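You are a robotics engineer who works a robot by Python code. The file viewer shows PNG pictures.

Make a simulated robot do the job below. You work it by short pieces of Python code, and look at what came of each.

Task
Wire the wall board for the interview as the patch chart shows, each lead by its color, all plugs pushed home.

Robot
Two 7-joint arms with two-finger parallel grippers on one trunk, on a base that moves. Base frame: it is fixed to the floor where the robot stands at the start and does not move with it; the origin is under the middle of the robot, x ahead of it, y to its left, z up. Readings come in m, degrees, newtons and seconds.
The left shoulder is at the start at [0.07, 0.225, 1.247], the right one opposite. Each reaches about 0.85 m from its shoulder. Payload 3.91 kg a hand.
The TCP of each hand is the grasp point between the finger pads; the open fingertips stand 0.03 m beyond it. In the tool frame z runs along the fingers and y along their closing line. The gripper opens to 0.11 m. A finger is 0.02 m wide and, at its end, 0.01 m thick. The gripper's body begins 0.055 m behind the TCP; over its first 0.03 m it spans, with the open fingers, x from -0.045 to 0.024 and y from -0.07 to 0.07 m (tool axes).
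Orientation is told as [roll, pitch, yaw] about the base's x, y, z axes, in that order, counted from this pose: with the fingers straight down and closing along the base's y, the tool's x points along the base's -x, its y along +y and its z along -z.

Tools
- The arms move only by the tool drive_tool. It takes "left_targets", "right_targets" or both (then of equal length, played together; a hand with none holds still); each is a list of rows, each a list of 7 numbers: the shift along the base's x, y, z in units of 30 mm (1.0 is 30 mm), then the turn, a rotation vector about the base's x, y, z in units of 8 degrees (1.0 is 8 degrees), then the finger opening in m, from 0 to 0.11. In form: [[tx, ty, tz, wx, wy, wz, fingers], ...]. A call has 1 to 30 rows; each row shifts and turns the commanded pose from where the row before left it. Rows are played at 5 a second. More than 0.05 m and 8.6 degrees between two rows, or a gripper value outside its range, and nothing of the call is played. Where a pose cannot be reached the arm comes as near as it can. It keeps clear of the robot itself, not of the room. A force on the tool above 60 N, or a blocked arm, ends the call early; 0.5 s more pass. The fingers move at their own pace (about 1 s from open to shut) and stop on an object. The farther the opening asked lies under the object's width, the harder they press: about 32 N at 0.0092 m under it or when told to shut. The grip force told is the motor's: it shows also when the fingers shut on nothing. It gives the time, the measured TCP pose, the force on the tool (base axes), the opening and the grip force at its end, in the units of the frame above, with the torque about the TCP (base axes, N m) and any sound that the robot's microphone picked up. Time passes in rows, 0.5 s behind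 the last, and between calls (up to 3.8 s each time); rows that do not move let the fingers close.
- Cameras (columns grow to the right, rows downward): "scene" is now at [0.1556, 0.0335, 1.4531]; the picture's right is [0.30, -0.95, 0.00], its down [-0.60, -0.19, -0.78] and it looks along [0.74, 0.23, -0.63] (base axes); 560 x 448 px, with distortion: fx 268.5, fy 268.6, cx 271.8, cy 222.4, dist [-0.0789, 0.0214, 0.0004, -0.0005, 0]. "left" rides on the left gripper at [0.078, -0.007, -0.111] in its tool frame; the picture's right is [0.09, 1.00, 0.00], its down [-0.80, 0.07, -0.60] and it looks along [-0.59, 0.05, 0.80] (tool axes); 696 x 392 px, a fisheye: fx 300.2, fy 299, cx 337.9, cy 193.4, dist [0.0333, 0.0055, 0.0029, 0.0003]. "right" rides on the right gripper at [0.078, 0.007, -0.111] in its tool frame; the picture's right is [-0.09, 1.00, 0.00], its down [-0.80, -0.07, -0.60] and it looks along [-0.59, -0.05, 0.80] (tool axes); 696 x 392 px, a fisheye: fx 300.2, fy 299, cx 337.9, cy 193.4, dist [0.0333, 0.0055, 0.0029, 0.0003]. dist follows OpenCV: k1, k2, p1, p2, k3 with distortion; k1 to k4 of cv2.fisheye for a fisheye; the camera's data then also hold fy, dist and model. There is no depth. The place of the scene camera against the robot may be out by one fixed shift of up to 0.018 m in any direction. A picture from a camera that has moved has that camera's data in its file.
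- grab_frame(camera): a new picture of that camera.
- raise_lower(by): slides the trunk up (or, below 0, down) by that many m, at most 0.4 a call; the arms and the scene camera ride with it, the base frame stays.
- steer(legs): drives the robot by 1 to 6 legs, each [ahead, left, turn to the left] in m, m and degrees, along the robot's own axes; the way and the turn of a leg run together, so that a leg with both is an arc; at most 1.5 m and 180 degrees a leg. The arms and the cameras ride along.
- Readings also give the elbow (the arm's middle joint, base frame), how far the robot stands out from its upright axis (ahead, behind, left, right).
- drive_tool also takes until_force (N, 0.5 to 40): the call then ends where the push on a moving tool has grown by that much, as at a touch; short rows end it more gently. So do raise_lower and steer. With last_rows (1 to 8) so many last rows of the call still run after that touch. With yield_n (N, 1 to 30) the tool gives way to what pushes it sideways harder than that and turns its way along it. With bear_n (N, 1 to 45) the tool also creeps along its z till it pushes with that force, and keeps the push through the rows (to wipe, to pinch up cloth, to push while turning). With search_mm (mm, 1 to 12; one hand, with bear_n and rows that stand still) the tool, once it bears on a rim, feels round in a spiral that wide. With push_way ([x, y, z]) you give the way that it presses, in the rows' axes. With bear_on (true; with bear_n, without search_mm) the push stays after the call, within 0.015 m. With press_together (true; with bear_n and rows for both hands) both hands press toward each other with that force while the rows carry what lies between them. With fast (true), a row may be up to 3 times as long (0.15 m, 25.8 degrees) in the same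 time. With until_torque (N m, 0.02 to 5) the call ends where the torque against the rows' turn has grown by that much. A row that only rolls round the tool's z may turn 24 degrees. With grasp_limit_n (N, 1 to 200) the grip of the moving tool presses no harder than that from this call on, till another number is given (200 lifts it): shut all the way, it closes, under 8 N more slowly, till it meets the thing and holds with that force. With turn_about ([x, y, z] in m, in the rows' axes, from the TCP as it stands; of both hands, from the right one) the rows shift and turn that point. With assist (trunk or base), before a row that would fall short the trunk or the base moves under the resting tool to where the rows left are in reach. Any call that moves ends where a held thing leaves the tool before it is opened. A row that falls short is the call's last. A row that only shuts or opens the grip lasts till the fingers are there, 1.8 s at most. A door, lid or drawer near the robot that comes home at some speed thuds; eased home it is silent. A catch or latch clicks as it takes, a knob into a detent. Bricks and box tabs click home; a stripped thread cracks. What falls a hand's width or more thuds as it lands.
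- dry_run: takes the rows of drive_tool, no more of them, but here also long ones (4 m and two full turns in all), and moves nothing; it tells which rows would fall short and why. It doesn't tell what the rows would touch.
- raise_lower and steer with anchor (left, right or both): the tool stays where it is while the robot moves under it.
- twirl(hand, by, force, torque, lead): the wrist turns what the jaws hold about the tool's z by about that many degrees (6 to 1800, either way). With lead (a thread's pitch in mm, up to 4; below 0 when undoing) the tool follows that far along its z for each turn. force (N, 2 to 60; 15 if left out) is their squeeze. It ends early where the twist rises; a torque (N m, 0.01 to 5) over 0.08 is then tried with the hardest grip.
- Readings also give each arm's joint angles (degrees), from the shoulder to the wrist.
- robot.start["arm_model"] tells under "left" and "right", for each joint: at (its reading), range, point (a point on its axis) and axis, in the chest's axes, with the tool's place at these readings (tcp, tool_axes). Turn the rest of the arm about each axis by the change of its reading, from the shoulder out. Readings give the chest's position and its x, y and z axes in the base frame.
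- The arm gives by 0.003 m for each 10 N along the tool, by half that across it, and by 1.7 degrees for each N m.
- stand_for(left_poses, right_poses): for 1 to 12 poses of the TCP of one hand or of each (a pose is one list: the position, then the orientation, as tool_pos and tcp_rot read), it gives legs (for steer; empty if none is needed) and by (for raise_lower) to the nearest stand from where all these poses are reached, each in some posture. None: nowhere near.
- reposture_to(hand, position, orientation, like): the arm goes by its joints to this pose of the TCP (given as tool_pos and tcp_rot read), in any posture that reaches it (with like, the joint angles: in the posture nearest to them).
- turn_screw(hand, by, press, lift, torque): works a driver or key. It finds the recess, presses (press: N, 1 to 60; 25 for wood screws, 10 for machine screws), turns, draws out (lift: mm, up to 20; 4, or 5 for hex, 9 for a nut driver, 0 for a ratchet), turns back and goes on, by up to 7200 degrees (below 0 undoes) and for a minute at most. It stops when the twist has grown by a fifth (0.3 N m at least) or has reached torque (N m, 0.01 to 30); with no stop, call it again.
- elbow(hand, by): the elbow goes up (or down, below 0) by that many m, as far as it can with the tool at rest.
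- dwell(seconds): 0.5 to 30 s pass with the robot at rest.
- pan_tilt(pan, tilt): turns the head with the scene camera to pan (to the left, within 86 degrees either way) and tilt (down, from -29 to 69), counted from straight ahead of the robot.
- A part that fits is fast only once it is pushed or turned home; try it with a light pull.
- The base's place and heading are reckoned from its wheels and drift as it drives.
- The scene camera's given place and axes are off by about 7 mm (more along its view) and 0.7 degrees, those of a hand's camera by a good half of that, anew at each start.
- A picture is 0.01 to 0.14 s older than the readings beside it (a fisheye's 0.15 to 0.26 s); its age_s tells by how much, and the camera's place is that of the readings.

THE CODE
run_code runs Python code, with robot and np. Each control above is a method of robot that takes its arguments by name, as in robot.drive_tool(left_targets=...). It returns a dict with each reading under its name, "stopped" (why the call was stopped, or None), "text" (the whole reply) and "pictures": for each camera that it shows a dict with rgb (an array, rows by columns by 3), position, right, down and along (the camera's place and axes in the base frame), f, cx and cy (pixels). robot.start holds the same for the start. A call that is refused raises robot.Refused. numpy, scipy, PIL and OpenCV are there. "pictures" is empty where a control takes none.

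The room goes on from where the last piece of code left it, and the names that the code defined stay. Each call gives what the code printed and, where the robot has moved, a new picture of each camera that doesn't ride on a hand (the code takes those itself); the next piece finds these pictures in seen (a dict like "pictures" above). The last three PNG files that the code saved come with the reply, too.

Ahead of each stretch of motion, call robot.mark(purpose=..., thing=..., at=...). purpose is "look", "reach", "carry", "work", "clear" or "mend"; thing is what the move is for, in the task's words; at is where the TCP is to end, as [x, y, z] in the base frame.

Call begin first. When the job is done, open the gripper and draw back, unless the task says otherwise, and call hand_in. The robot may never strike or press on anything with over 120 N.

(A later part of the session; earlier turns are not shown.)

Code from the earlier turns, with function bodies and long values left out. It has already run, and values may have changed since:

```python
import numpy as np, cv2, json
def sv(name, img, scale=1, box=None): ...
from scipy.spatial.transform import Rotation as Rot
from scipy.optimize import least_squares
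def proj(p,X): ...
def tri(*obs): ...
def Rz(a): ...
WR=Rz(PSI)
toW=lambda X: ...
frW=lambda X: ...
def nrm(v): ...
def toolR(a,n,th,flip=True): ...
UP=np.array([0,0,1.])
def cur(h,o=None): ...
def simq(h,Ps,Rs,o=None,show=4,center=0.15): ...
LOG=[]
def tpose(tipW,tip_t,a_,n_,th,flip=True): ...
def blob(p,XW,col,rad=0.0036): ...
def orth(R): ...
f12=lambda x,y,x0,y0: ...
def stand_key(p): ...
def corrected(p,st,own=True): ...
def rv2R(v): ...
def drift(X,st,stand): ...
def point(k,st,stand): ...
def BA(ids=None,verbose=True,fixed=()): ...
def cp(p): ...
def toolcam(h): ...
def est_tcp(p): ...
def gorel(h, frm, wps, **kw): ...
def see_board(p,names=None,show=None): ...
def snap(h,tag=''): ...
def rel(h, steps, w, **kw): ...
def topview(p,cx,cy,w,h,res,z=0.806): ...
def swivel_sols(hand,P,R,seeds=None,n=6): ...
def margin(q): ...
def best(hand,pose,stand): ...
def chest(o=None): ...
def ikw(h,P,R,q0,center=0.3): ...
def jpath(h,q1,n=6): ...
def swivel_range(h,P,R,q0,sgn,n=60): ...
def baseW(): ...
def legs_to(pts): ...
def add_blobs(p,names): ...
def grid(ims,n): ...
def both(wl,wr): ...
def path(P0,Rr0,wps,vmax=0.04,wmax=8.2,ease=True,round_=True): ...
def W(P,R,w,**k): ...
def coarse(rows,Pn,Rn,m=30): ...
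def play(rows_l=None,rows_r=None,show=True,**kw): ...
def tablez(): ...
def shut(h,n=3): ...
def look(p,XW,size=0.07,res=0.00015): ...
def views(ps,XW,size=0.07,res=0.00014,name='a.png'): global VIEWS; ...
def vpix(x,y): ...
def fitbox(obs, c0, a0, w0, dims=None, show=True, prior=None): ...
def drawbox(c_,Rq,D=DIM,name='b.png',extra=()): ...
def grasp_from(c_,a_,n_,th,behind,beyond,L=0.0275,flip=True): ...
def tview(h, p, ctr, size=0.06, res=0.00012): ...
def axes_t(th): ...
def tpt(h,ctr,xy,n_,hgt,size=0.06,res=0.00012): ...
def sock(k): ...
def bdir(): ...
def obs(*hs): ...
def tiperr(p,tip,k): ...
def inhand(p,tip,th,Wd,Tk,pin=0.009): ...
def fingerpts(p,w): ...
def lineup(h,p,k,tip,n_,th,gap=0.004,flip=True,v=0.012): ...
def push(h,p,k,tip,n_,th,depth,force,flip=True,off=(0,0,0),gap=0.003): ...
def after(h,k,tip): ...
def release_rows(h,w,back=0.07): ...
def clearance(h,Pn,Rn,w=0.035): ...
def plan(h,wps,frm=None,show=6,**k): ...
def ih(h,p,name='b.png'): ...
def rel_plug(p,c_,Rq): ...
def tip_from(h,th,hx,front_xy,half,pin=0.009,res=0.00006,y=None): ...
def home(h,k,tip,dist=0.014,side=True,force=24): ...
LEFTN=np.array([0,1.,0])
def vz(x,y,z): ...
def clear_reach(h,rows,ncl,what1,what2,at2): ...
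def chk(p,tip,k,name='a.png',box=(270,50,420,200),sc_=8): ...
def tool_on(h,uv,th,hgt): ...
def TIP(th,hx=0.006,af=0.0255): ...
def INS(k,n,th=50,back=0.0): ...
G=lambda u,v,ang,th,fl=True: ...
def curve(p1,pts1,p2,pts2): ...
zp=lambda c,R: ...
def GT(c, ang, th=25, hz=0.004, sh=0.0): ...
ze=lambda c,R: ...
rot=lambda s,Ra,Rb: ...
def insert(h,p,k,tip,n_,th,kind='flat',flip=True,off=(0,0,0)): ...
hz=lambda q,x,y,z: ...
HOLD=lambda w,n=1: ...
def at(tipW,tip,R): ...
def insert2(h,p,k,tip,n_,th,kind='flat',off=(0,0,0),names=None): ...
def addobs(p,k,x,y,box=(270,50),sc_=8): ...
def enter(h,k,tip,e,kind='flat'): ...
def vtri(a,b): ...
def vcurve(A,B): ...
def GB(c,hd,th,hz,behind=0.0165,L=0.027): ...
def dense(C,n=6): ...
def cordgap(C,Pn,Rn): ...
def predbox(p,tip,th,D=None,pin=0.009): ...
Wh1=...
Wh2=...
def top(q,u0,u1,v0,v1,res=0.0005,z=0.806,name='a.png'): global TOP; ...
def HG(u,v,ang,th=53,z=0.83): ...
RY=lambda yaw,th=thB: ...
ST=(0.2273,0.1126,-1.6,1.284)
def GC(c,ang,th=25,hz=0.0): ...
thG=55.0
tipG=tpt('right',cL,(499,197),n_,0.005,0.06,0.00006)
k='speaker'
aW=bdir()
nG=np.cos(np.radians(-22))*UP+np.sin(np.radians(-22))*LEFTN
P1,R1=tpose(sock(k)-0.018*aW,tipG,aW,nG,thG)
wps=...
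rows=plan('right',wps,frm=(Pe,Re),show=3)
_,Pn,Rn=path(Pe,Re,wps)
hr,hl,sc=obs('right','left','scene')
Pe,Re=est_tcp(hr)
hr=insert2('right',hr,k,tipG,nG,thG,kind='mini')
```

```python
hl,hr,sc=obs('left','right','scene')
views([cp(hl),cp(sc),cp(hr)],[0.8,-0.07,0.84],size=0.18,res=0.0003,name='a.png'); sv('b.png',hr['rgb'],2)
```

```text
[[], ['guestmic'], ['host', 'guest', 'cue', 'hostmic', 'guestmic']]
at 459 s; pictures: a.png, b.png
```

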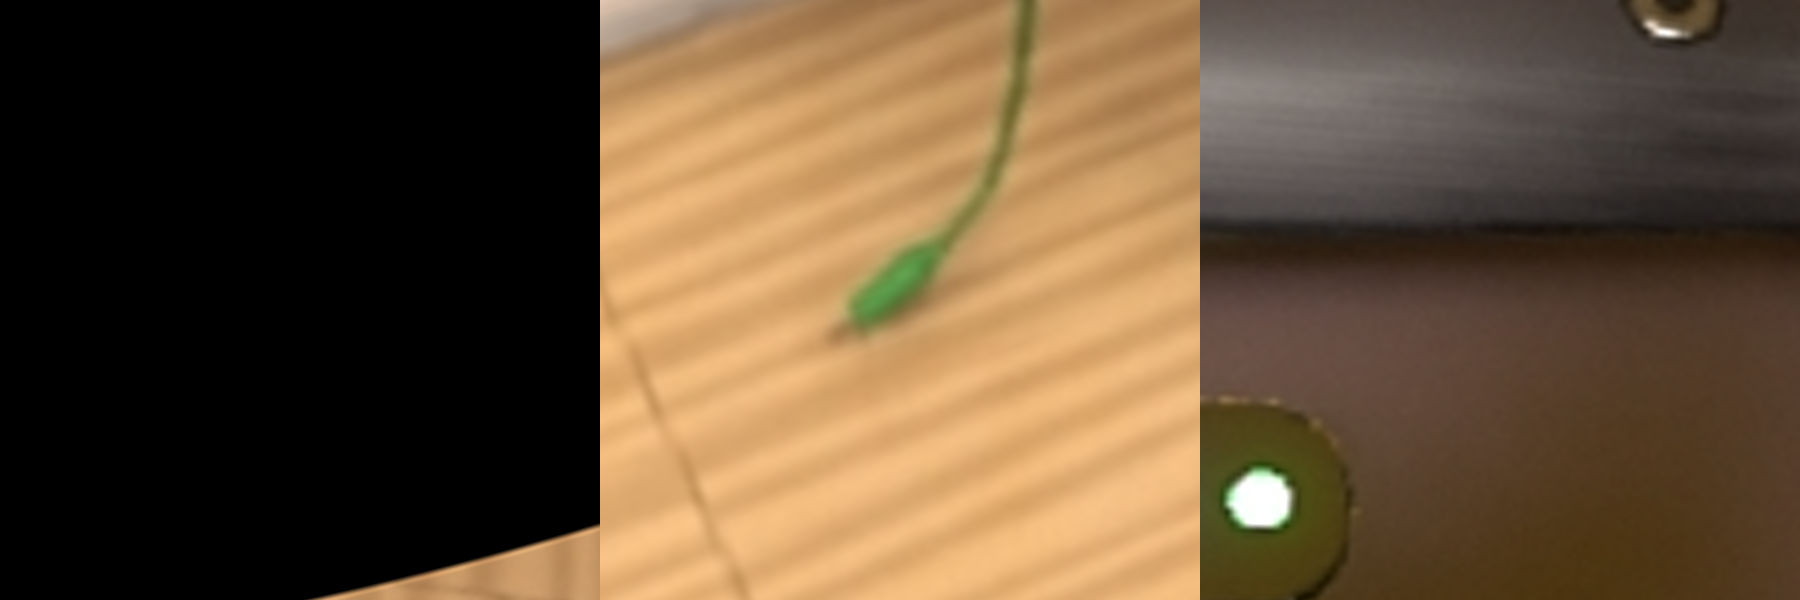

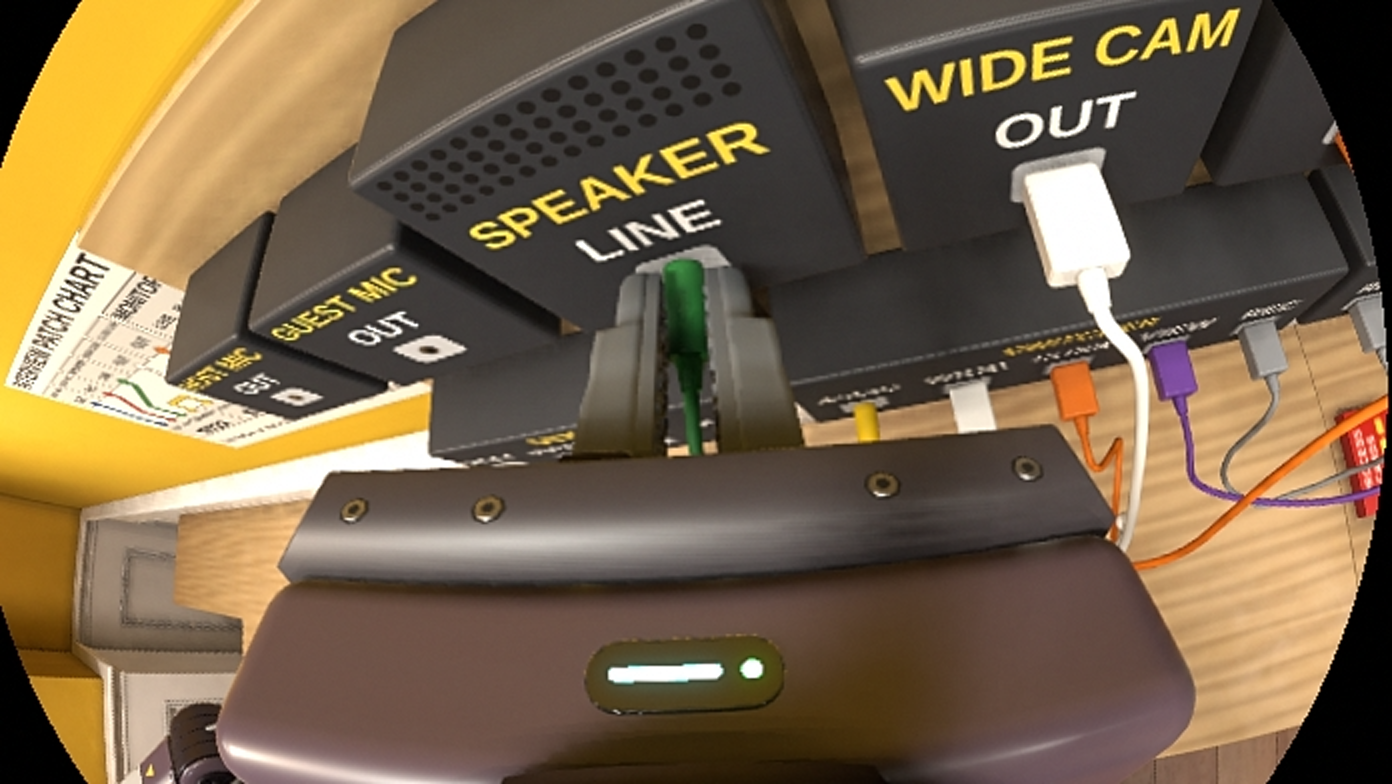

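```python
Pc,Rc=cur('right'); Rw=RY(55,53)
wps=[W(Pc,Rc,0.028,n=3),W(Pc-0.03*Rc[:,2],Rc,0.028,v=0.016),W(Pc-0.06*Rc[:,2]+frW([-0.02,0,-0.005]),Rc,0.028),W(frW([0.735,-0.165,1.18]),rot(0.4,Rc,Rw),0.028),W(frW([0.68,-0.17,0.95]),Rw,0.028)]
rowsR=plan('right',wps,show=3); _,Pn,Rn=path(Pc,Rc,wps); print(cordgap(Wh1,Pn,Rn),cordgap(Wh2,Pn,Rn))
Gg=np.array([[0.86,-0.115,1.215],[0.83,-0.115,1.19],[0.82,-0.11,1.05],[0.81,-0.1,0.9]]); print(cordgap(Gg,Pn,Rn))
```

```text
15 rows; every row is in reach
clear: body-board 0.060 (row 0), fingers-board 0.005, body-table 0.147, fingers-table 0.124
0 [ 69  51 -42 100 -65 -29 -54] 0.0 elb [ 0.47 -0.35  1.22]
3 [ 75  54 -52 101 -61 -26 -51] 0.0 elb [ 0.47 -0.36  1.25]
6 [ 82  65 -55 114 -66 -20 -40] 0.0 elb [ 0.42 -0.39  1.27]
9 [ 65  90 -57 126 -39   0 -69] 0.0 elb [ 0.3  -0.42  1.29]
12 [ 49  92 -64 122 -22   9 -97] 0.0 elb [ 0.29 -0.42  1.29]
15 [  36   84  -66  110  -20   18 -124] 0.0 elb [ 0.31 -0.42  1.25]
[0.05  0.05  0.05  0.05  0.064 0.068 0.073 0.075 0.081 0.083 0.081 0.082 0.075 0.068 0.074 0.09 ] [0.175 0.175 0.175 0.175 0.181 0.188 0.196 0.17  0.142 0.119 0.09  0.071 0.067 0.077 0.074 0.086]
[0.013 0.013 0.013 0.013 0.013 0.014 0.041 0.043 0.053 0.075 0.082 0.089 0.093 0.098 0.103 0.109]
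at 459 s; pictures: scene
```

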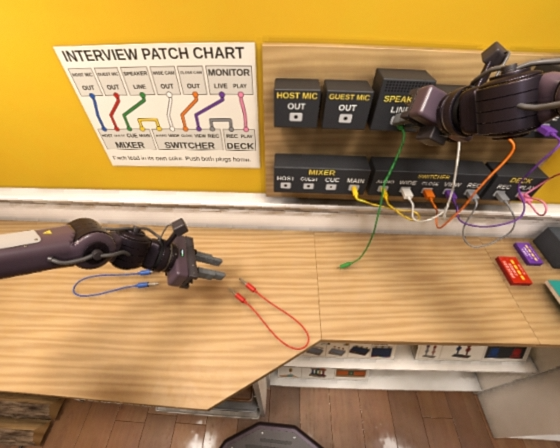

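```python
robot.mark(purpose='clear',thing='green plug in SPEAKER LINE',at=list(map(float,Pn[-1])))
o=play(rows_r=rowsR)
hl,hr,sc=obs('left','right','scene')
views([cp(sc),cp(hr)],[0.8,-0.07,0.84],size=0.18,res=0.00025,name='a.png')
```

```text
t=463.1 stopped=None
 right W=[ 0.6761 -0.1713  0.9494] rpy=[-0.5, 52.9, -112.0] F=[-0.2 -0.1 -0.9] M=[ 0.05 -0.    0.01] w=0.0282 g=0.1 q=[16, 84, -46, 110, -22, 18, -126]
 right joints allow a turn about the tool's z of: [300.0, -40.0]
[[], [], ['host', 'guest', 'cue', 'hostmic', 'guestmic']]
at 463 s; pictures: scene, a.png
```

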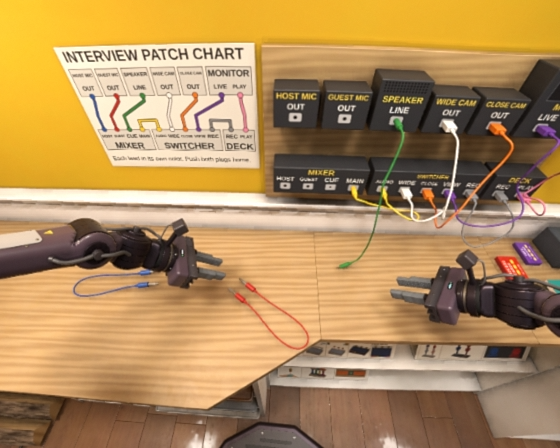

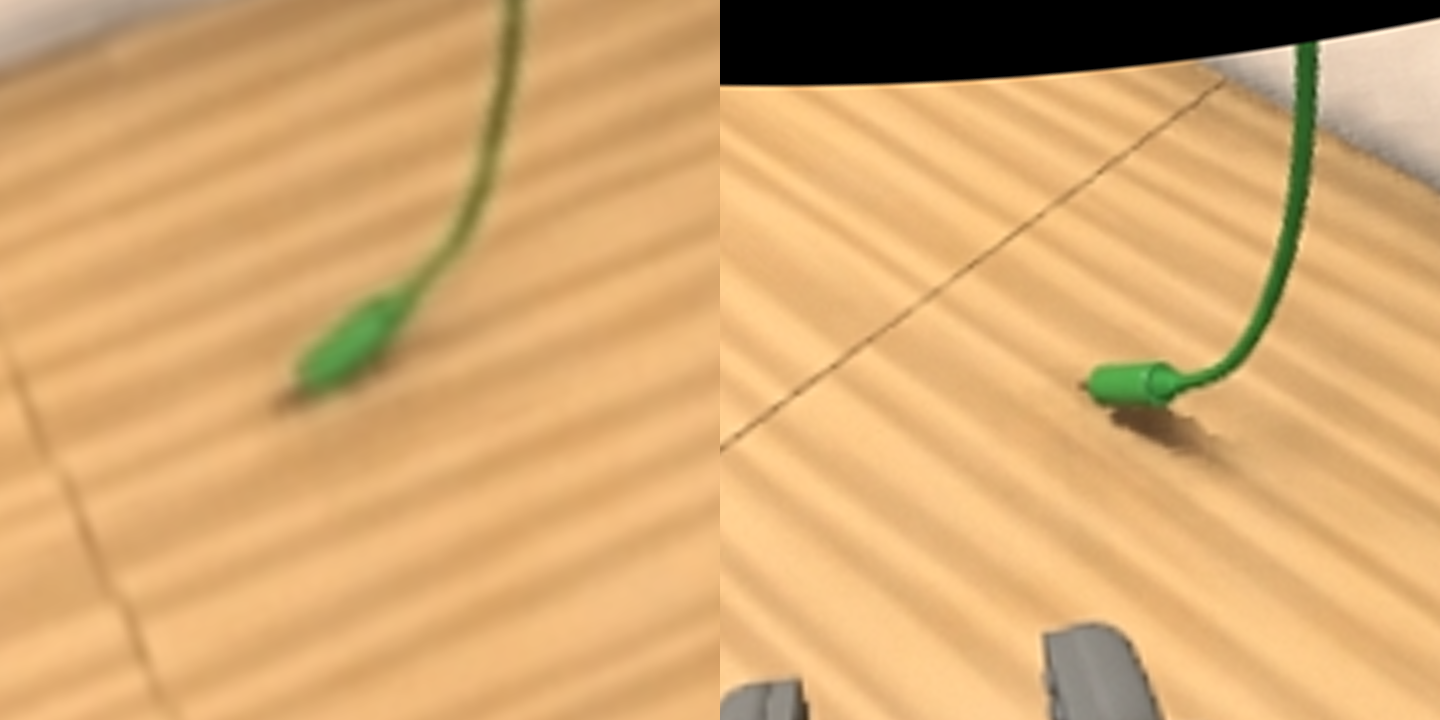

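```python
T,F_,Rr=vtri((280,404),(1081,386)),vtri((309,380),(1100,385)),vtri((385,311),(1162,384)); print(T,F_,Rr)
aG=nrm(F_[0]-Rr[0]); print(aG,np.degrees(np.arctan2(aG[1],aG[0])),np.degrees(np.arcsin(aG[2])),np.linalg.norm(F_[0]-Rr[0]))
Gc=vcurve([(1190,381),(1228,368),(1258,325),(1285,265),(1300,170),(1308,50)],[(405,295),(440,262),(465,228),(488,175),(502,100),(514,0)])
cG1=(F_[0]+Rr[0])/2
e1=nrm(np.array([0,0,1.])-aG*aG[2]); e2=np.cross(aG,e1); print(e1,e2)
for roll in (-75,-50,-25,0,25,50):
    n0=np.cos(np.radians(roll))*e1+np.sin(np.radians(roll))*e2
    for th in (53,):
        P,R=grasp_from(cG1,aG,n0,th,0.0165,0.006,L=0.028); print(roll,(WR.T@R)[:,2].round(2),best('left',(P,R),ST),best('right',(P,R),ST),cordgap(Gc[2:],[P],[R]),end=' '); clearance('left',[P],[R],w=0.024)
```

```text
(array([ 0.8171, -0.0554,  0.8037]), np.float64(1.1)) (array([ 0.8164, -0.0633,  0.8114]), np.float64(1.0)) (array([ 0.8166, -0.0846,  0.83  ]), np.float64(1.1))
[-0.0077  0.755  -0.6557] 90.58281217065294 -40.971709865515315 0.028301318225844144
[411.  77.] [ 0.819 -0.091  0.832] 0.2
[420.  75.] [ 0.818 -0.102  0.848] 0.0
[429.  66.] [ 0.816 -0.11   0.871] 0.0
[437.  52.] [ 0.817 -0.113  0.892] 0.0
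[443.  30.] [ 0.815 -0.114  0.92 ] 0.0
[447.   1.] [ 0.811 -0.112  0.947] 2.0
[-0.0067  0.6557  0.755 ] [0.9999 0.0102 0.    ]
-75 [ 0.58  0.51 -0.64] (-99, None) (43, [15, 34, -24, 80, -41, -13, 102]) [0.024] clear: body-board 0.123 (row 0), fingers-board 0.127, body-table 0.017, fingers-table 0.000
-50 [ 0.46  0.35 -0.82] (-99, None) (28, [17, 18, -7, 79, -56, -43, 114]) [0.007] clear: body-board 0.096 (row 0), fingers-board 0.120, body-table 0.048, fingers-table 0.007
-25 [ 0.25  0.25 -0.94] (-99, None) (18, [22, -5, 15, 73, -46, -80, 103]) [0.] clear: body-board 0.062 (row 0), fingers-board 0.112, body-table 0.073, fingers-table 0.011
0 [-0.    0.21 -0.98] (-99, None) (26, [84, 20, -121, 53, -52, 23, -141]) [0.] clear: body-board 0.039 (row 0), fingers-board 0.106, body-table 0.094, fingers-table 0.018
25 [-0.26  0.24 -0.94] (-99, None) (8, [51, -7, 9, 29, 30, -96, 77]) [0.] clear: body-board -0.018 (row 0), fingers-board 0.100, body-table 0.073, fingers-table 0.011
50 [-0.46  0.34 -0.82] (-99, None) (-99, None) [0.012] clear: body-board -0.050 (row 0), fingers-board 0.101, body-table 0.048, fingers-table 0.007
at 463 s; pictures: none, as the robot has not moved
```

```python
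k='cue'
for roll in (0,20,35,50,65,90):
    nC=np.cos(np.radians(roll))*UP+np.sin(np.radians(roll))*LEFTN
    print(roll,[best('right',INS(k,nC,th),ST) for th in (53,60)])
for roll in (-70,-62,-55):
    n0=np.cos(np.radians(roll))*e1+np.sin(np.radians(roll))*e2
    for th in (53,58):
        P,R=grasp_from(cG1,aG,n0,th,0.0175,0.006,L=0.028); print(roll,th,(WR.T@R)[:,2].round(2),best('right',(P,R),ST),cordgap(Gc[2:],[P],[R]),end=' '); clearance('right',[P],[R],w=0.022)
```

```text
0 [(39, [59, 35, -62, 97, -44, -58, -75]), (43, [67, 40, -79, 101, -27, -57, -76])]
20 [(34, [61, 28, -65, 92, -49, -73, -85]), (46, [72, 33, -84, 97, -37, -69, -80])]
35 [(32, [64, 23, -70, 88, -52, -82, -90]), (37, [73, 27, -87, 93, -43, -77, -85])]
50 [(24, [66, 18, -77, 83, -50, -90, -98]), (30, [74, 22, -91, 88, -46, -85, -92])]
65 [(18, [69, 14, -85, 78, -48, -96, -105]), (24, [75, 18, -96, 83, -48, -91, -98])]
90 [(11, [72, 7, -99, 68, -50, -103, -112]), (16, [76, 10, -106, 75, -51, -99, -108])]
-70 53 [ 0.56  0.47 -0.68] (40, [15, 32, -21, 81, -44, -18, 105]) [0.021] clear: body-board 0.116 (row 0), fingers-board 0.126, body-table 0.023, fingers-table 0.003
-70 58 [ 0.49  0.53 -0.69] (35, [20, 34, -25, 76, -49, -13, 108]) [0.013] clear: body-board 0.111 (row 0), fingers-board 0.126, body-table 0.026, fingers-table 0.004
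-62 53 [ 0.53  0.42 -0.74] (35, [15, 27, -16, 81, -49, -28, 109]) [0.016] clear: body-board 0.107 (row 0), fingers-board 0.123, body-table 0.033, fingers-table 0.005
-62 58 [ 0.46  0.48 -0.74] (30, [21, 31, -21, 76, -53, -21, 114]) [0.006] clear: body-board 0.103 (row 0), fingers-board 0.123, body-table 0.036, fingers-table 0.006
-55 53 [ 0.49  0.38 -0.78] (30, [16, 22, -11, 80, -53, -37, 112]) [0.01] clear: body-board 0.100 (row 0), fingers-board 0.122, body-table 0.042, fingers-table 0.006
-55 58 [ 0.43  0.45 -0.79] (26, [21, 27, -17, 75, -58, -29, 119]) [0.] clear: body-board 0.095 (row 0), fingers-board 0.122, body-table 0.044, fingers-table 0.007
at 463 s; pictures: none, as the robot has not moved
```

```python
def chain(h,wps,show=6,frm=None):
    frm=frm or cur(h); rows,Pn,Rn=path(frm[0],frm[1],wps); print(len(rows),robot.dry_run(**{h+'_targets':coarse(rows,Pn,Rn)})['text']); 
    if show: simq(h,Pn,Rn,show=show)
    return rows,Pn,Rn
n0=np.cos(np.radians(-66))*e1+np.sin(np.radians(-66))*e2
for flip,tw in ((True,0),(True,230),(False,0)):
    P,R=grasp_from(cG1,aG,n0,53,0.0175,0.006,L=0.028,flip=flip)
    nC=np.cos(np.radians(45))*UP+np.sin(np.radians(45))*LEFTN
    Ri=WR@toolR(aW,nC,53,flip); Pi=frW(sock(k))-Ri@(TIP(53)*[1 if flip else -1,1,1])
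    print('flip',flip,tw,cordgap(Gc[2:],[P],[R]))
    chain('right',[W(P-0.05*R[:,2],R,0.022,tw=tw),W(P,R,0.022),W(frW([0.78,-0.04,0.98]),rot(0.6,R,Ri),0),W(Pi,Ri,0)],show=7)
```

```text
flip True 0 [0.018]
26 right hand would fall short: row 10, 11, 12 (row 10: joint 3, 7 at its end (1 is at the shoulder); short by 0.01 m and 8.0 degrees; another posture of the arm reaches the last pose; with assist the robot looks for a place from which the rows are in reach)
0 [  18   83  -47  110  -23   17 -126] 0.0 elb [ 0.31 -0.42  1.24]
6 [  42   70  -68  103  -29    4 -172] 0.0035 elb [ 0.36 -0.4   1.2 ]
7 [  57   69  -87  102  -23    3 -172] 0.0242 elb [ 0.38 -0.4   1.22]
8 [  76   66 -112  101  -14    2 -172] 0.0319 elb [ 0.41 -0.39  1.24]
9 [  95   57 -139  100   -1    1 -172] 0.0194 elb [ 0.46 -0.37  1.28]
10 [ 100   49 -147   99    7   -1 -172] 0.0547 elb [ 0.48 -0.35  1.3 ]
11 [ 100   45 -147   97   10   -3 -172] 0.1135 elb [ 0.5  -0.34  1.31]
12 [  98   40 -147   93   13   -4 -172] 0.1345 elb [ 0.52 -0.31  1.3 ]
13 [  92   34 -147   86   14   -5 -172] 0.0948 elb [ 0.54 -0.29  1.28]
14 [  93   37 -147   91   15  -12 -172] 0.0506 elb [ 0.53 -0.3   1.28]
15 [  93   39 -147   96   15  -19 -172] 0.0048 elb [ 0.52 -0.31  1.28]
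21 [  84   44 -122  113    6  -65 -146] 0.0 elb [ 0.51 -0.33  1.25]
26 [  63   21  -75   88  -37  -91 -108] 0.0 elb [ 0.54 -0.22  1.16]
flip True 230 [0.018]
47 every row is in reach
0 [  18   83  -47  110  -23   17 -126] 0.0 elb [ 0.31 -0.42  1.24]
7 [ 18  77 -45 108 -26  11 -71] 0.0 elb [ 0.32 -0.41  1.21]
14 [ 17  69 -41 105 -30   3 -17] 0.0 elb [ 0.33 -0.4   1.17]
21 [ 17  61 -38 101 -35  -4  36] 0.0 elb [ 0.34 -0.38  1.14]
28 [ 16  51 -32  97 -40 -12  88] 0.0 elb [ 0.35 -0.35  1.1 ]
35 [ 12  30 -20  88 -40 -25 114] 0.0 elb [ 0.36 -0.27  1.03]
42 [ -3   7 -26 112  28 -43 103] 0.0 elb [ 0.29 -0.15  0.98]
47 [ 26 -17 -34  80  75 -35 107] 0.0 elb [ 0.43 -0.03  1.04]
flip False 0 [0.018]
25 every row is in reach
0 [  18   83  -47  110  -23   17 -126] 0.0 elb [ 0.31 -0.42  1.24]
7 [ 23  65 -48 102 -28  -2 -75] 0.0 elb [ 0.35 -0.39  1.16]
14 [ 22  46 -45  94 -22 -20 -43] 0.0 elb [ 0.38 -0.33  1.09]
21 [ 21  28 -55 107  47 -55 -49] 0.0 elb [ 0.39 -0.25  1.03]
25 [ 36  -4 -53  77  84 -53 -62] 0.0 elb [ 0.47 -0.09  1.05]
at 463 s; pictures: scene
```

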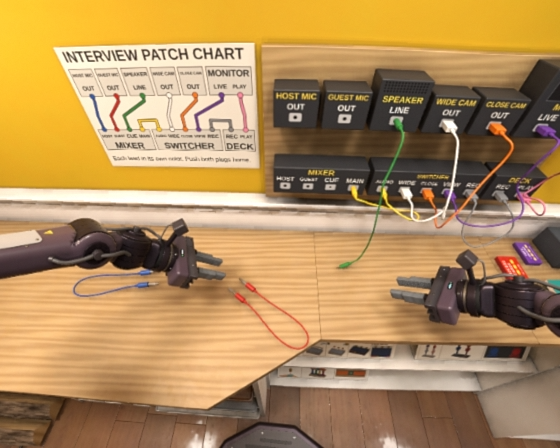

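```python
def best_br(hand,pose,stand,seeds):
    u,v,hd,zc=stand; A=Rz(np.radians(hd)); P,R=pose; P=toW(P); R=WR.T@R
    ss=swivel_sols(hand,A.T@(P-[u,v,zc]),A.T@R,seeds=seeds)
    if not ss: return -99,None
    q=max(ss,key=margin); return int(margin(q)),q.round().astype(int).tolist()
sds=[[85,30,-120,80,-40,0,-150],[70,40,-100,90,-50,-5,-160],[95,35,-135,85,-20,0,-165]]
for th in (45,50):
  for roll in (-30,-38,-45,-52):
    n0=np.cos(np.radians(roll))*e1+np.sin(np.radians(roll))*e2
    P,R=grasp_from(cG1,aG,n0,th,0.0175,0.006,L=0.028); print(th,roll,best_br('right',(P,R),ST,sds),cordgap(Gc[2:],[P],[R]),((frW(Gc[3:])-P)@R).round(3).tolist())
```

```text
45 -30 (12, [81, 35, -115, 80, -39, -10, -159]) [0.004] [[-0.04, 0.014, -0.043], [-0.04, 0.023, -0.069], [-0.037, 0.03, -0.096]]
45 -38 (6, [82, 38, -119, 84, -30, -14, -166]) [0.011] [[-0.042, 0.017, -0.041], [-0.043, 0.028, -0.067], [-0.041, 0.038, -0.092]]
45 -45 (0, [83, 40, -123, 87, -21, -15, -172]) [0.019] [[-0.043, 0.02, -0.04], [-0.045, 0.033, -0.064], [-0.044, 0.045, -0.089]]
45 -52 (0, [89, 38, -137, 89, -8, -15, -172]) [0.023] [[-0.045, 0.022, -0.038], [-0.049, 0.037, -0.061], [-0.048, 0.051, -0.084]]
50 -30 (10, [82, 37, -116, 79, -36, -3, -161]) [0.002] [[-0.034, 0.014, -0.045], [-0.031, 0.023, -0.072], [-0.026, 0.03, -0.098]]
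50 -38 (4, [82, 40, -119, 83, -28, -6, -168]) [0.006] [[-0.036, 0.017, -0.044], [-0.034, 0.028, -0.069], [-0.03, 0.038, -0.094]]
50 -45 (0, [84, 41, -125, 85, -19, -7, -172]) [0.01] [[-0.037, 0.02, -0.042], [-0.037, 0.033, -0.067], [-0.034, 0.045, -0.091]]
50 -52 (0, [90, 38, -139, 87, -6, -7, -172]) [0.014] [[-0.039, 0.022, -0.041], [-0.04, 0.037, -0.064], [-0.038, 0.051, -0.087]]
at 463 s; pictures: none, as the robot has not moved
```

```python
sdp=[[26,-17,-34,80,75,-35,107],[30,-5,-10,85,50,-50,120],[35,0,0,90,30,-70,140]]
for roll in (20,35,50,65,80,95):
    nC=np.cos(np.radians(roll))*UP+np.sin(np.radians(roll))*LEFTN
    print(roll,[best_br('right',INS(k,nC,th),ST,sdp) for th in (53,58)])
print([best_br('right',G(0.738,0.187,52,53),ST,s_) for s_ in (sdp,sds)], best('left',G(0.738,0.187,52,53),ST),best('left',G(0.705,0.212,52,53),ST))
print([best_br('right',INS('guestmic',np.cos(np.radians(r_))*UP+np.sin(np.radians(r_))*LEFTN,55,0.02),ST,sdp) for r_ in (-20,0,30,60)])
```

```text
20 [(13, [26, -10, -30, 89, 63, -55, 129]), (13, [21, -10, -28, 93, 55, -49, 133])]
35 [(11, [28, -12, -34, 83, 72, -46, 117]), (13, [24, -10, -34, 88, 65, -43, 121])]
50 [(7, [28, -15, -35, 76, 75, -33, 106]), (11, [24, -12, -36, 82, 69, -32, 109])]
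65 [(4, [27, -18, -35, 70, 75, -20, 98]), (8, [24, -14, -37, 76, 70, -21, 100])]
80 [(2, [26, -21, -33, 64, 74, -7, 91]), (6, [23, -16, -36, 71, 69, -9, 91])]
95 [(0, [25, -23, -29, 58, 71, 8, 83]), (5, [21, -17, -34, 66, 67, 3, 82])]
[(2, [-4, -20, -3, 83, -32, -44, 152]), (49, [48, 27, -92, 85, -5, -18, -120])] (12, [40, 10, -81, 73, -13, -103, -47]) (9, [37, 17, -81, 83, -15, -106, -44])
[(13, [42, -9, -17, 105, 66, -90, 144]), (18, [50, 8, -38, 103, 65, -95, 153]), (11, [69, 21, -69, 99, 60, -103, 161]), (7, [86, 21, -96, 96, 52, -108, 163])]
at 463 s; pictures: none, as the robot has not moved
```

```python
LG=list(LOG.values() if isinstance(LOG,dict) else LOG)
hr3=[p for p in LG if p['cam']=='right' and p['stand']==3][-1]
views([cp(hr3),cp(sc)],[0.84,-0.15,1.0],size=0.26,res=0.00035,name='a.png')
```

```text
at 463 s; pictures: a.png
```

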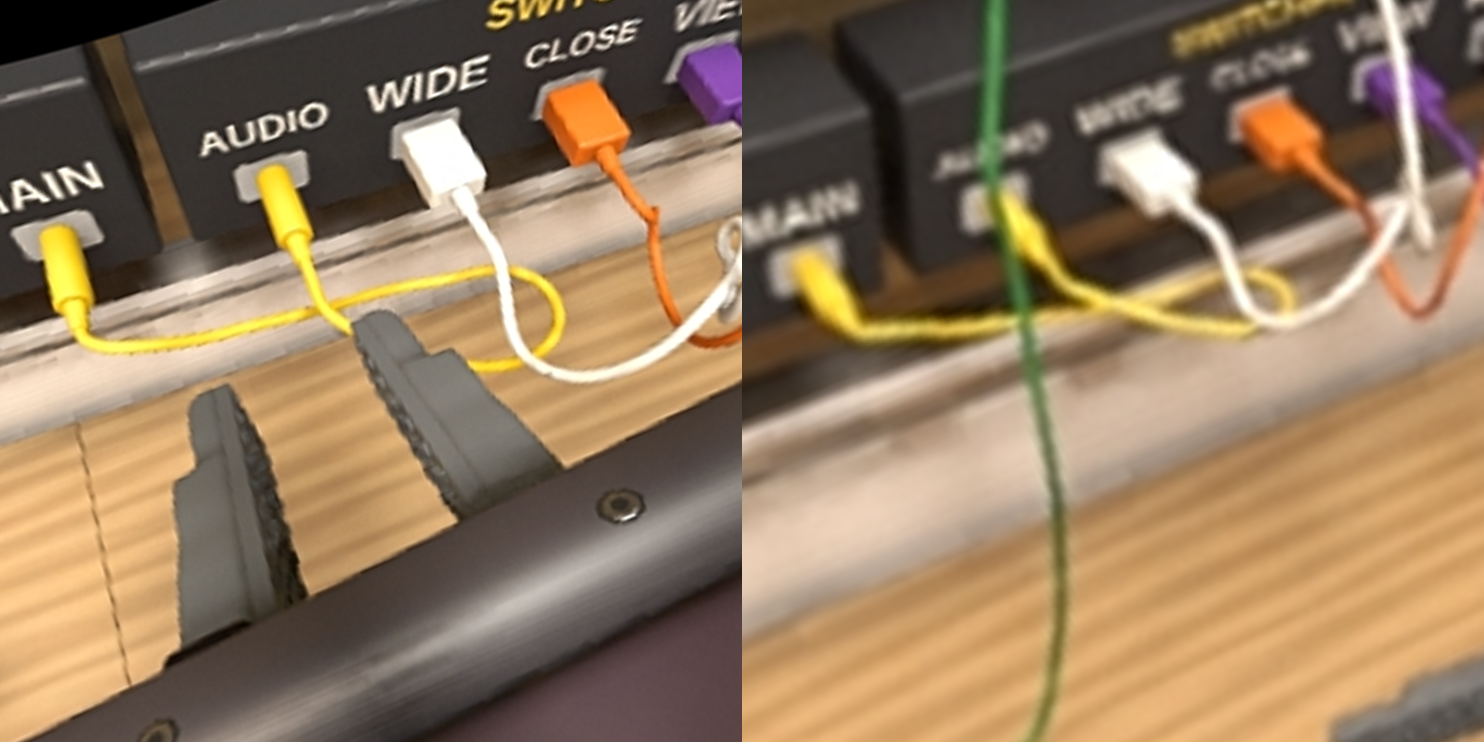

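```python
YL=np.array([vtri(*p_)[0] for p_ in [((85,340),(857,333)),((330,312),(1085,303)),((500,270),(1245,270)),((560,305),(1292,297)),((520,363),(1250,330)),((318,305),(1060,280))]]); print(YL.round(3))
Gfull=np.vstack([Gc[2:],[[0.815,-0.113,1.02],[0.825,-0.115,1.15],[0.85,-0.115,1.21]]])
n0=np.cos(np.radians(-66))*e1+np.sin(np.radians(-66))*e2; thC=52
Pg,Rg=grasp_from(cG1,aG,n0,thC,0.0175,0.006,L=0.028,flip=False)
nC=np.cos(np.radians(35))*UP+np.sin(np.radians(35))*LEFTN
tipC=TIP(thC,0.006,0.0315)*[-1,1,1]
P1,R1=tpose(sock(k)-0.018*aW,tipC,aW,nC,thC,flip=False)
wpsA=[W(Pg-0.07*Rg[:,2]+frW([-0.015,0,0]),Rg,0.026),W(Pg-0.035*Rg[:,2],Rg,0.026,v=0.02)]
wpsB=[W(Pg,Rg,0.024,v=0.01),W(*at([0.79,-0.04,0.85],tipC,rot(0.1,Rg,R1)),0,v=0.025),W(*at([0.80,0.0,0.96],tipC,rot(0.65,Rg,R1)),0),W(*at(sock(k)-0.05*aW-[0,0,0.005],tipC,R1),0),W(P1,R1,0,v=0.014)]
rows,Pn,Rn=chain('right',wpsA+wpsB,show=5); clearance('right',Pn,Rn,w=0.026)
print(cordgap(YL,Pn,Rn)); print(cordgap(Wh2,Pn,Rn)); print(cordgap(Gfull,Pn,Rn))
print([toW(P+R@np.array([0.078,0,-0.111])).round(2).tolist() for P,R in zip(Pn[12::2],Rn[12::2])])
```

```text
[[ 0.863 -0.066  1.035]
 [ 0.849 -0.142  1.029]
 [ 0.855 -0.209  1.011]
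 [ 0.84  -0.224  1.003]
 [ 0.819 -0.194  1.016]
 [ 0.848 -0.135  1.04 ]]
34 every row is in reach
0 [  18   83  -47  110  -23   17 -126] 0.0 elb [ 0.31 -0.42  1.24]
5 [ 19  74 -48 108 -22   4 -89] 0.0 elb [ 0.32 -0.41  1.2 ]
10 [ 21  62 -46 104 -29 -11 -53] 0.0 elb [ 0.35 -0.38  1.15]
15 [ 28  48 -49  89 -32 -13 -51] 0.0 elb [ 0.39 -0.34  1.1 ]
20 [ 19  50 -45 103 -21 -25 -38] 0.0 elb [ 0.36 -0.35  1.1 ]
25 [ 11  39 -49 115  19 -49 -35] 0.0 elb [ 0.34 -0.3   1.05]
30 [ 23   7 -54 102  81 -56 -66] 0.0 elb [ 0.41 -0.15  1.01]
34 [ 25 -13 -37  88  79 -44 -70] 0.0 elb [ 0.43 -0.05  1.03]
clear: body-board 0.084 (row 34), fingers-board 0.039, body-table 0.028, fingers-table 0.003
[0.112 0.112 0.115 0.105 0.094 0.085 0.079 0.073 0.065 0.056 0.052 0.054 0.048 0.044 0.042 0.042 0.044 0.048 0.049 0.057 0.067 0.079 0.093 0.102
 0.107 0.101 0.097 0.092 0.078 0.066 0.057 0.051 0.046 0.038 0.033]
[0.09  0.094 0.086 0.073 0.062 0.055 0.053 0.051 0.048 0.045 0.045 0.049 0.045 0.045 0.046 0.049 0.054 0.058 0.054 0.061 0.071 0.082 0.094 0.109
 0.125 0.143 0.155 0.163 0.164 0.163 0.161 0.161 0.162 0.161 0.159]
[0.107 0.102 0.097 0.093 0.089 0.085 0.079 0.073 0.066 0.058 0.051 0.044 0.033 0.027 0.022 0.021 0.021 0.021 0.031 0.043 0.049 0.054 0.06  0.067
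 0.071 0.074 0.078 0.081 0.078 0.076 0.076 0.076 0.078 0.081 0.08 ]
[[0.75, -0.21, 0.97], [0.78, -0.2, 0.95], [0.79, -0.19, 0.94], [0.77, -0.18, 0.95], [0.73, -0.17, 0.97], [0.7, -0.16, 0.98], [0.67, -0.13, 0.99], [0.65, -0.1, 1.0], [0.64, -0.06, 1.01], [0.65, -0.02, 1.03], [0.67, 0.01, 1.05], [0.7, 0.01, 1.06]]
at 463 s; pictures: scene
```

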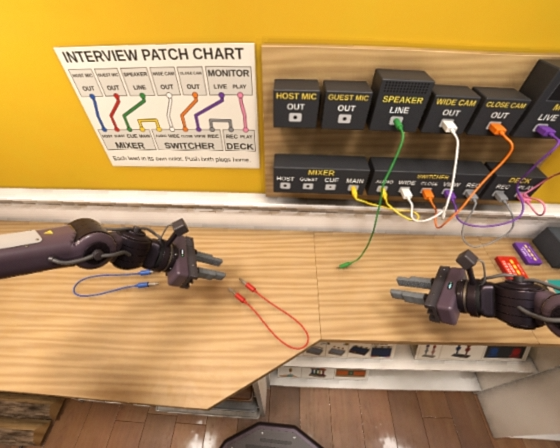

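```python
rows=path(*cur('right'),wpsA)[0]
robot.mark(purpose='reach',thing='second green plug',at=list(map(float,Pg)))
o=play(rows_r=rows+HOLD(0.026))
hr,sc=obs('right','scene')
views([cp(sc),cp(hr)],cG1,size=0.08,res=0.0001,name='a.png'); sv('b.png',hr['rgb'],2)
```

```text
t=466.6 stopped=None
 right W=[ 0.779  -0.0984  0.8654] rpy=[-44.0, 9.3, 151.3] F=[ 0.6  0.4 -0.1] M=[-0.01 -0.01  0.02] w=0.0261 g=0.0 q=[26, 51, -46, 93, -34, -14, -50]
 right joints allow a turn about the tool's z of: [280.0, -140.0]
[['guest'], ['host', 'guest', 'cue', 'hostmic', 'guestmic']]
at 467 s; pictures: scene, a.png, b.png
```

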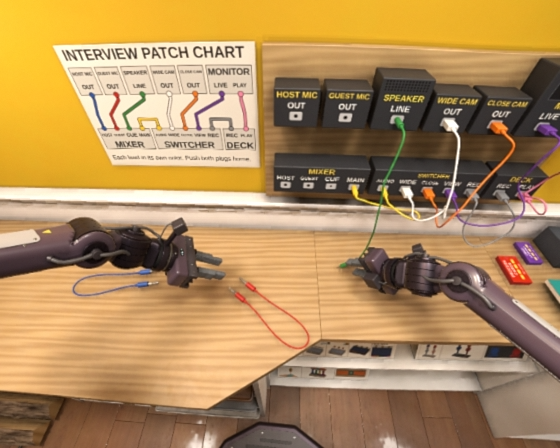

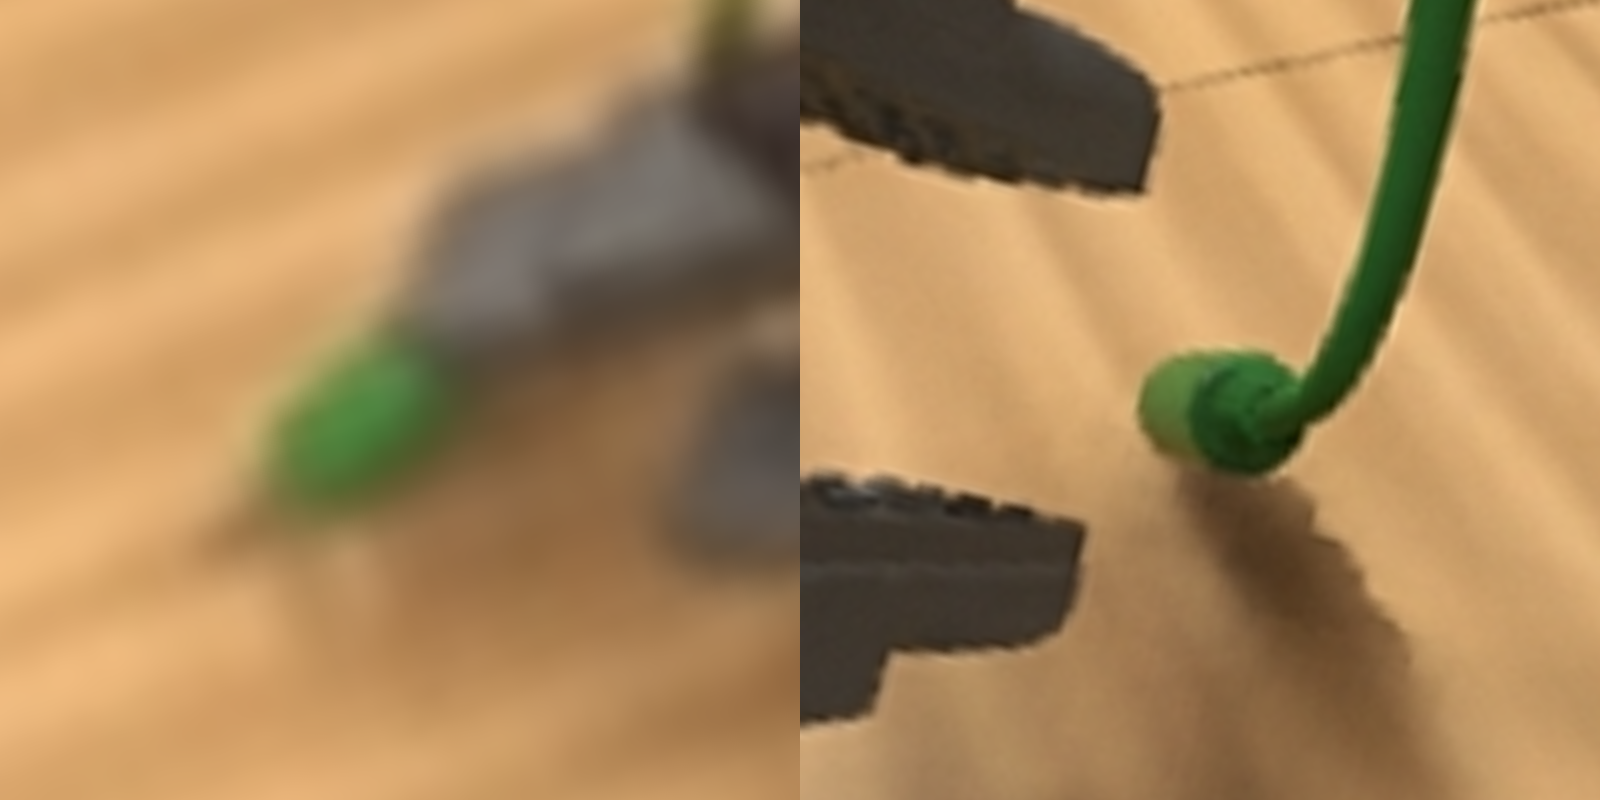

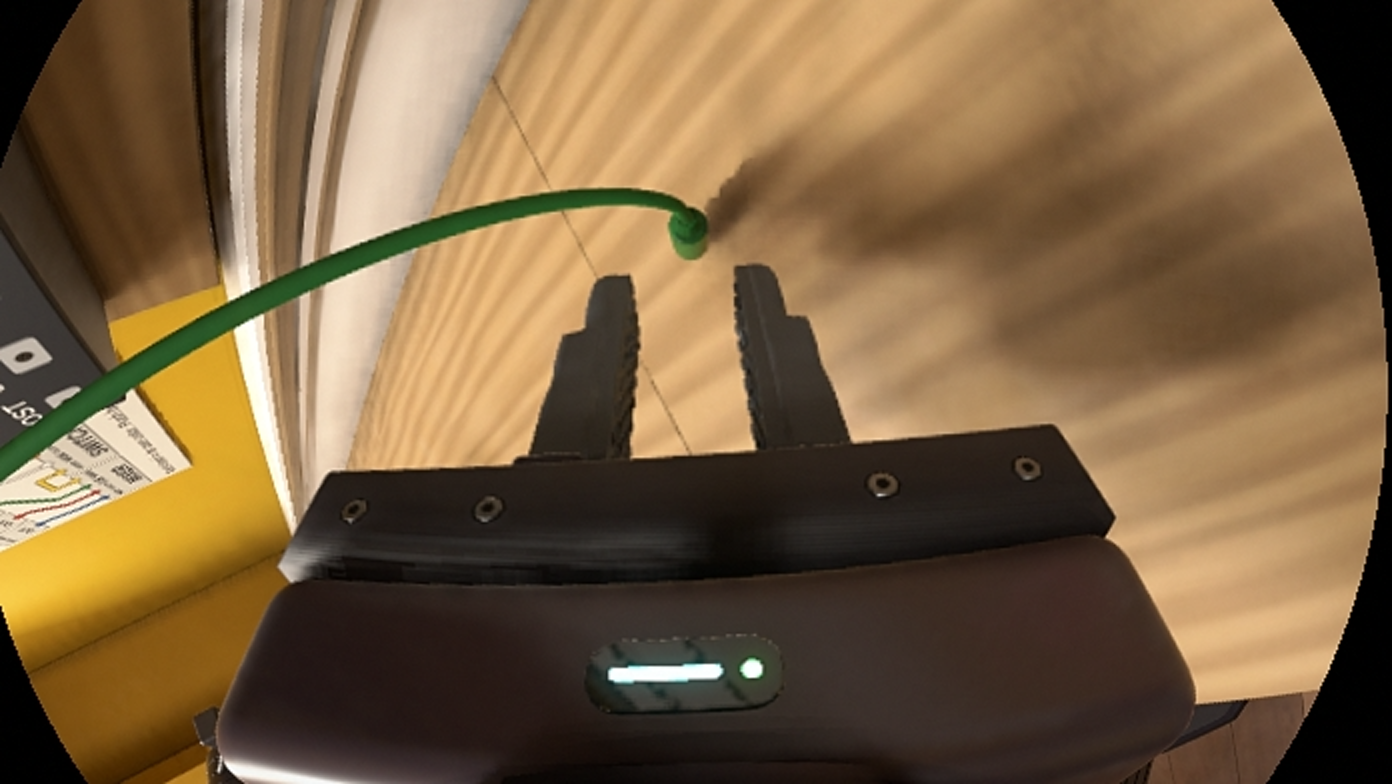

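```python
oF=vpix(1188,403); oR=vpix(1247,419)
LG=list(LOG.values() if isinstance(LOG,dict) else LOG)
hrp=[p for p in LG if p['cam']=='right'][-2]; scp=[p for p in LG if p['cam']=='scene'][-2]
views([cp(scp),cp(hrp)],[0.8,-0.07,0.84],size=0.18,res=0.00025,name='c.png')
Fq=tri(oF,vpix(1100,385),vpix(309,380)); Rq_=tri(oR,vpix(1162,384),vpix(385,311)); print(toW(Fq[0]),Fq[1],toW(Rq_[0]),Rq_[1])
Fq2=tri(oF,vpix(1100,385)); Rq2=tri(oR,vpix(1162,384)); print(toW(Fq2[0]),Fq2[1],toW(Rq2[0]),Rq2[1])
aG2=nrm(toW(Fq[0]-Rq_[0])); print(aG2,np.linalg.norm(Fq[0]-Rq_[0]))
views([cp(scp),cp(hrp)],cG1,size=0.07,res=0.0001,name='a.png')
```

```text
[ 0.8179 -0.0632  0.8096] [array([0.3, 1.4]), array([ 1.7, -0.7]), array([-0.1,  0.4])] [ 0.8172 -0.0847  0.8288] [array([-0.8,  0.4]), array([ 1.3, -0.6]), array([-0.1,  0.6])]
[ 0.8199 -0.0591  0.804 ] [array([1.1, 0.3]), array([ 0.2, -0.7])] [ 0.8181 -0.0826  0.8253] [array([0.5, 0.1]), array([ 0.1, -0.3])]
[ 0.0234  0.7469 -0.6645] 0.02881568270560127
at 467 s; pictures: c.png, a.png
```

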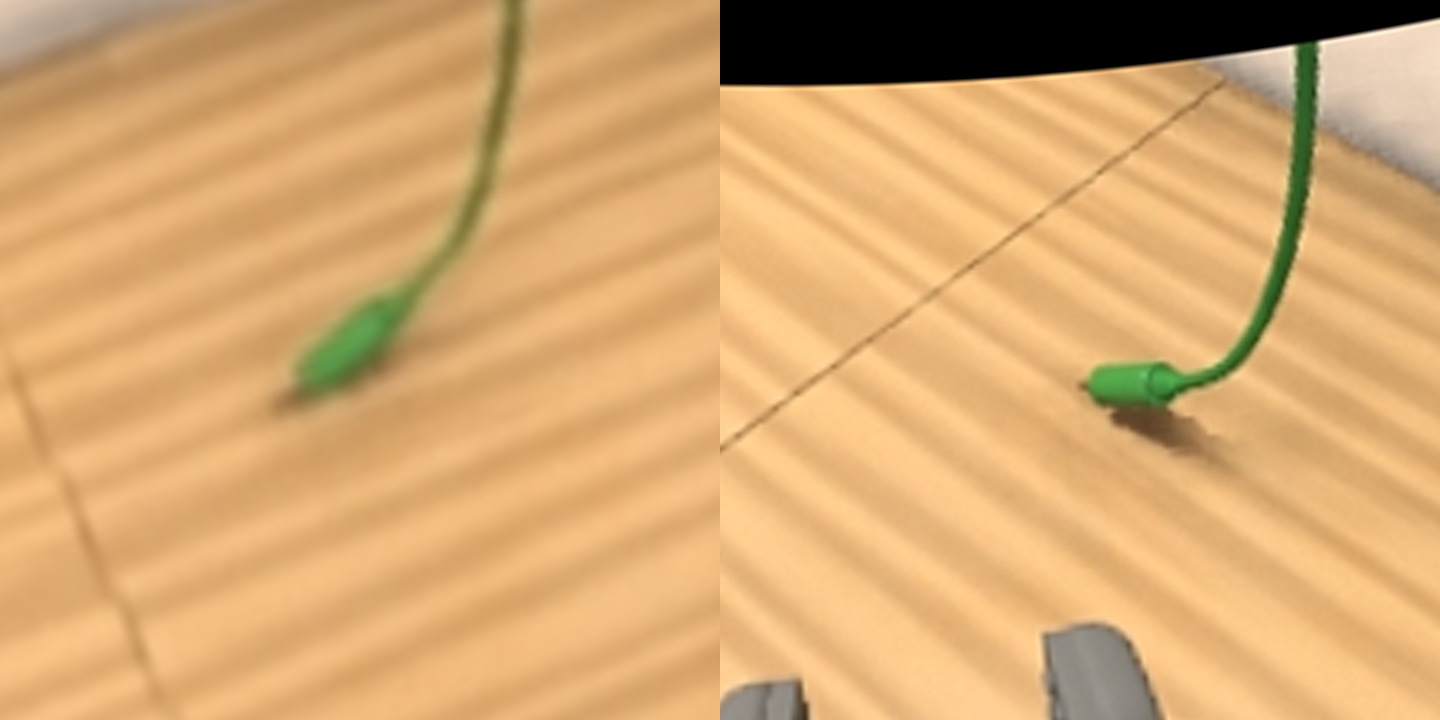

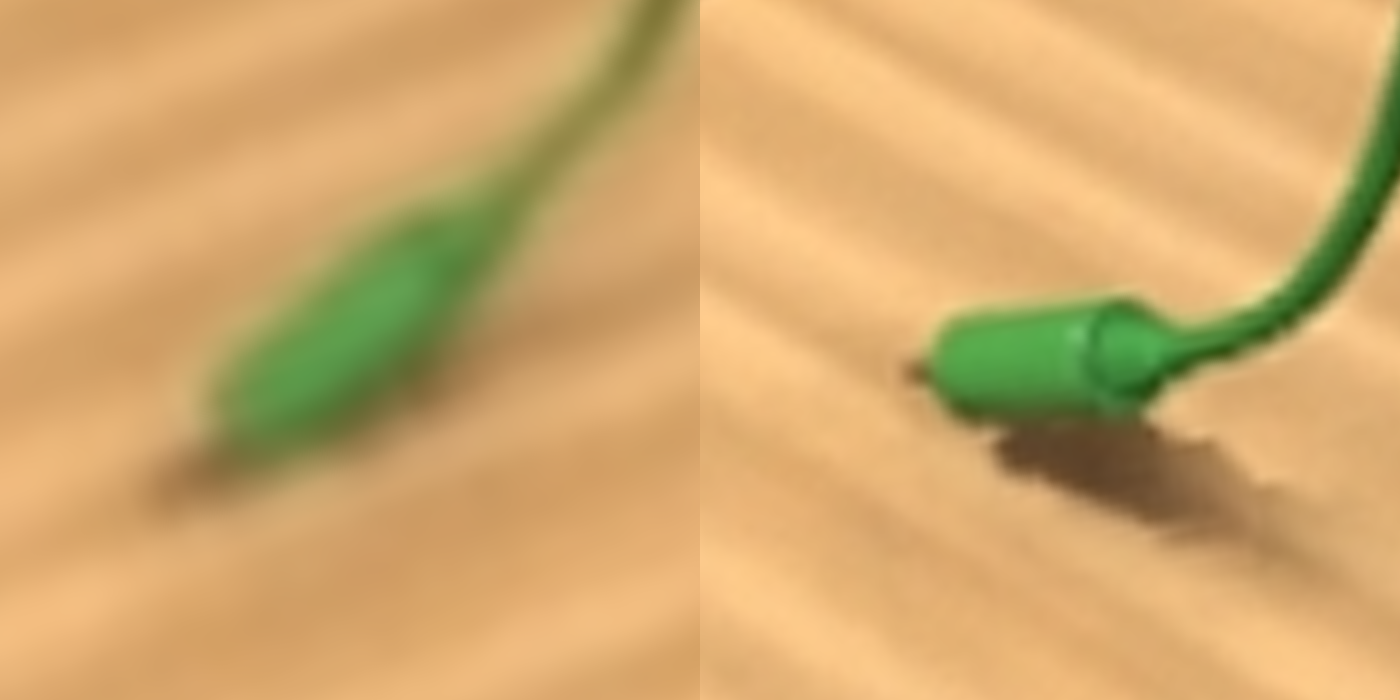

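```python
def fitjack(obs_,T0,a0,pin=0.0135,L=0.028,tipz=None):
    # obs_: (s,(p,uv),sd) with s in 'T','F','R'
    d={'T':0,'F':pin,'R':pin+L}; a0=nrm(a0); b1=nrm(np.cross(a0,[0.3,0.5,0.81])); b2=np.cross(a0,b1)
    def un(x): return T0+x[:3],nrm(a0+x[3]*b1+x[4]*b2)
    def f(x):
        T,a=un(x); r=[]
        for s,(p,uv),sd in obs_: r+=list((proj(p,frW(T-a*d[s]))-uv)/sd)
        if tipz is not None: r.append((T[2]-tipz)/0.0007)
        return np.array(r)
    s=least_squares(f,np.zeros(5),x_scale=[.001]*3+[.05]*2); T,a=un(s.x); print('tip',T,'a',a,'res',f(s.x).round(1)); return T,a
ob=[('T',vpix(902,373),1.),('F',vpix(972,368),.6),('R',vpix(1125,354),.6),('T',vpix(155,495),1.),('F',vpix(262,420),.8),('R',vpix(440,240),.8),('F',oF,.5),('R',oR,.5)]
TG,aG=fitjack(ob,np.array([0.818,-0.053,0.801]),aG,tipz=0.8012)
cG1=TG-aG*0.0275
Pg,Rg=grasp_from(cG1,aG,n0,thC,0.0175,0.0055,L=0.028,flip=False); Pe,Re=est_tcp(hr); print(toW(Pg),toW(Pe),np.degrees(Rot.from_matrix(Rg@Re.T).as_rotvec()))
wps=[W(Pg-0.012*Rg[:,2],Rg,0.023,v=0.012),W(Pg,Rg,0.022,v=0.006)]
rows=plan('right',wps,frm=(Pe,Re),show=0); clearance('right',[Pg],[Rg],w=0.022)
```

```text
tip [ 0.8188 -0.0529  0.8003] a [ 0.0336  0.7544 -0.6555] res [ 1.3 -1.1  1.7 -1.5  1.9 -0.  -0.4  0.5 -1.   0.3 -0.4  1.3  0.6  1.5 -0.   0.4 -1.3]
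[ 0.7981 -0.0835  0.838 ] [ 0.7797 -0.0982  0.8654] [ 0.6098 -1.7401 -2.069 ]
5 rows; every row is in reach
clear: body-board 0.104 (row 0), fingers-board 0.121, body-table 0.023, fingers-table -0.004
clear: body-board 0.105 (row 0), fingers-board 0.124, body-table 0.023, fingers-table 0.001
at 467 s; pictures: scene
```

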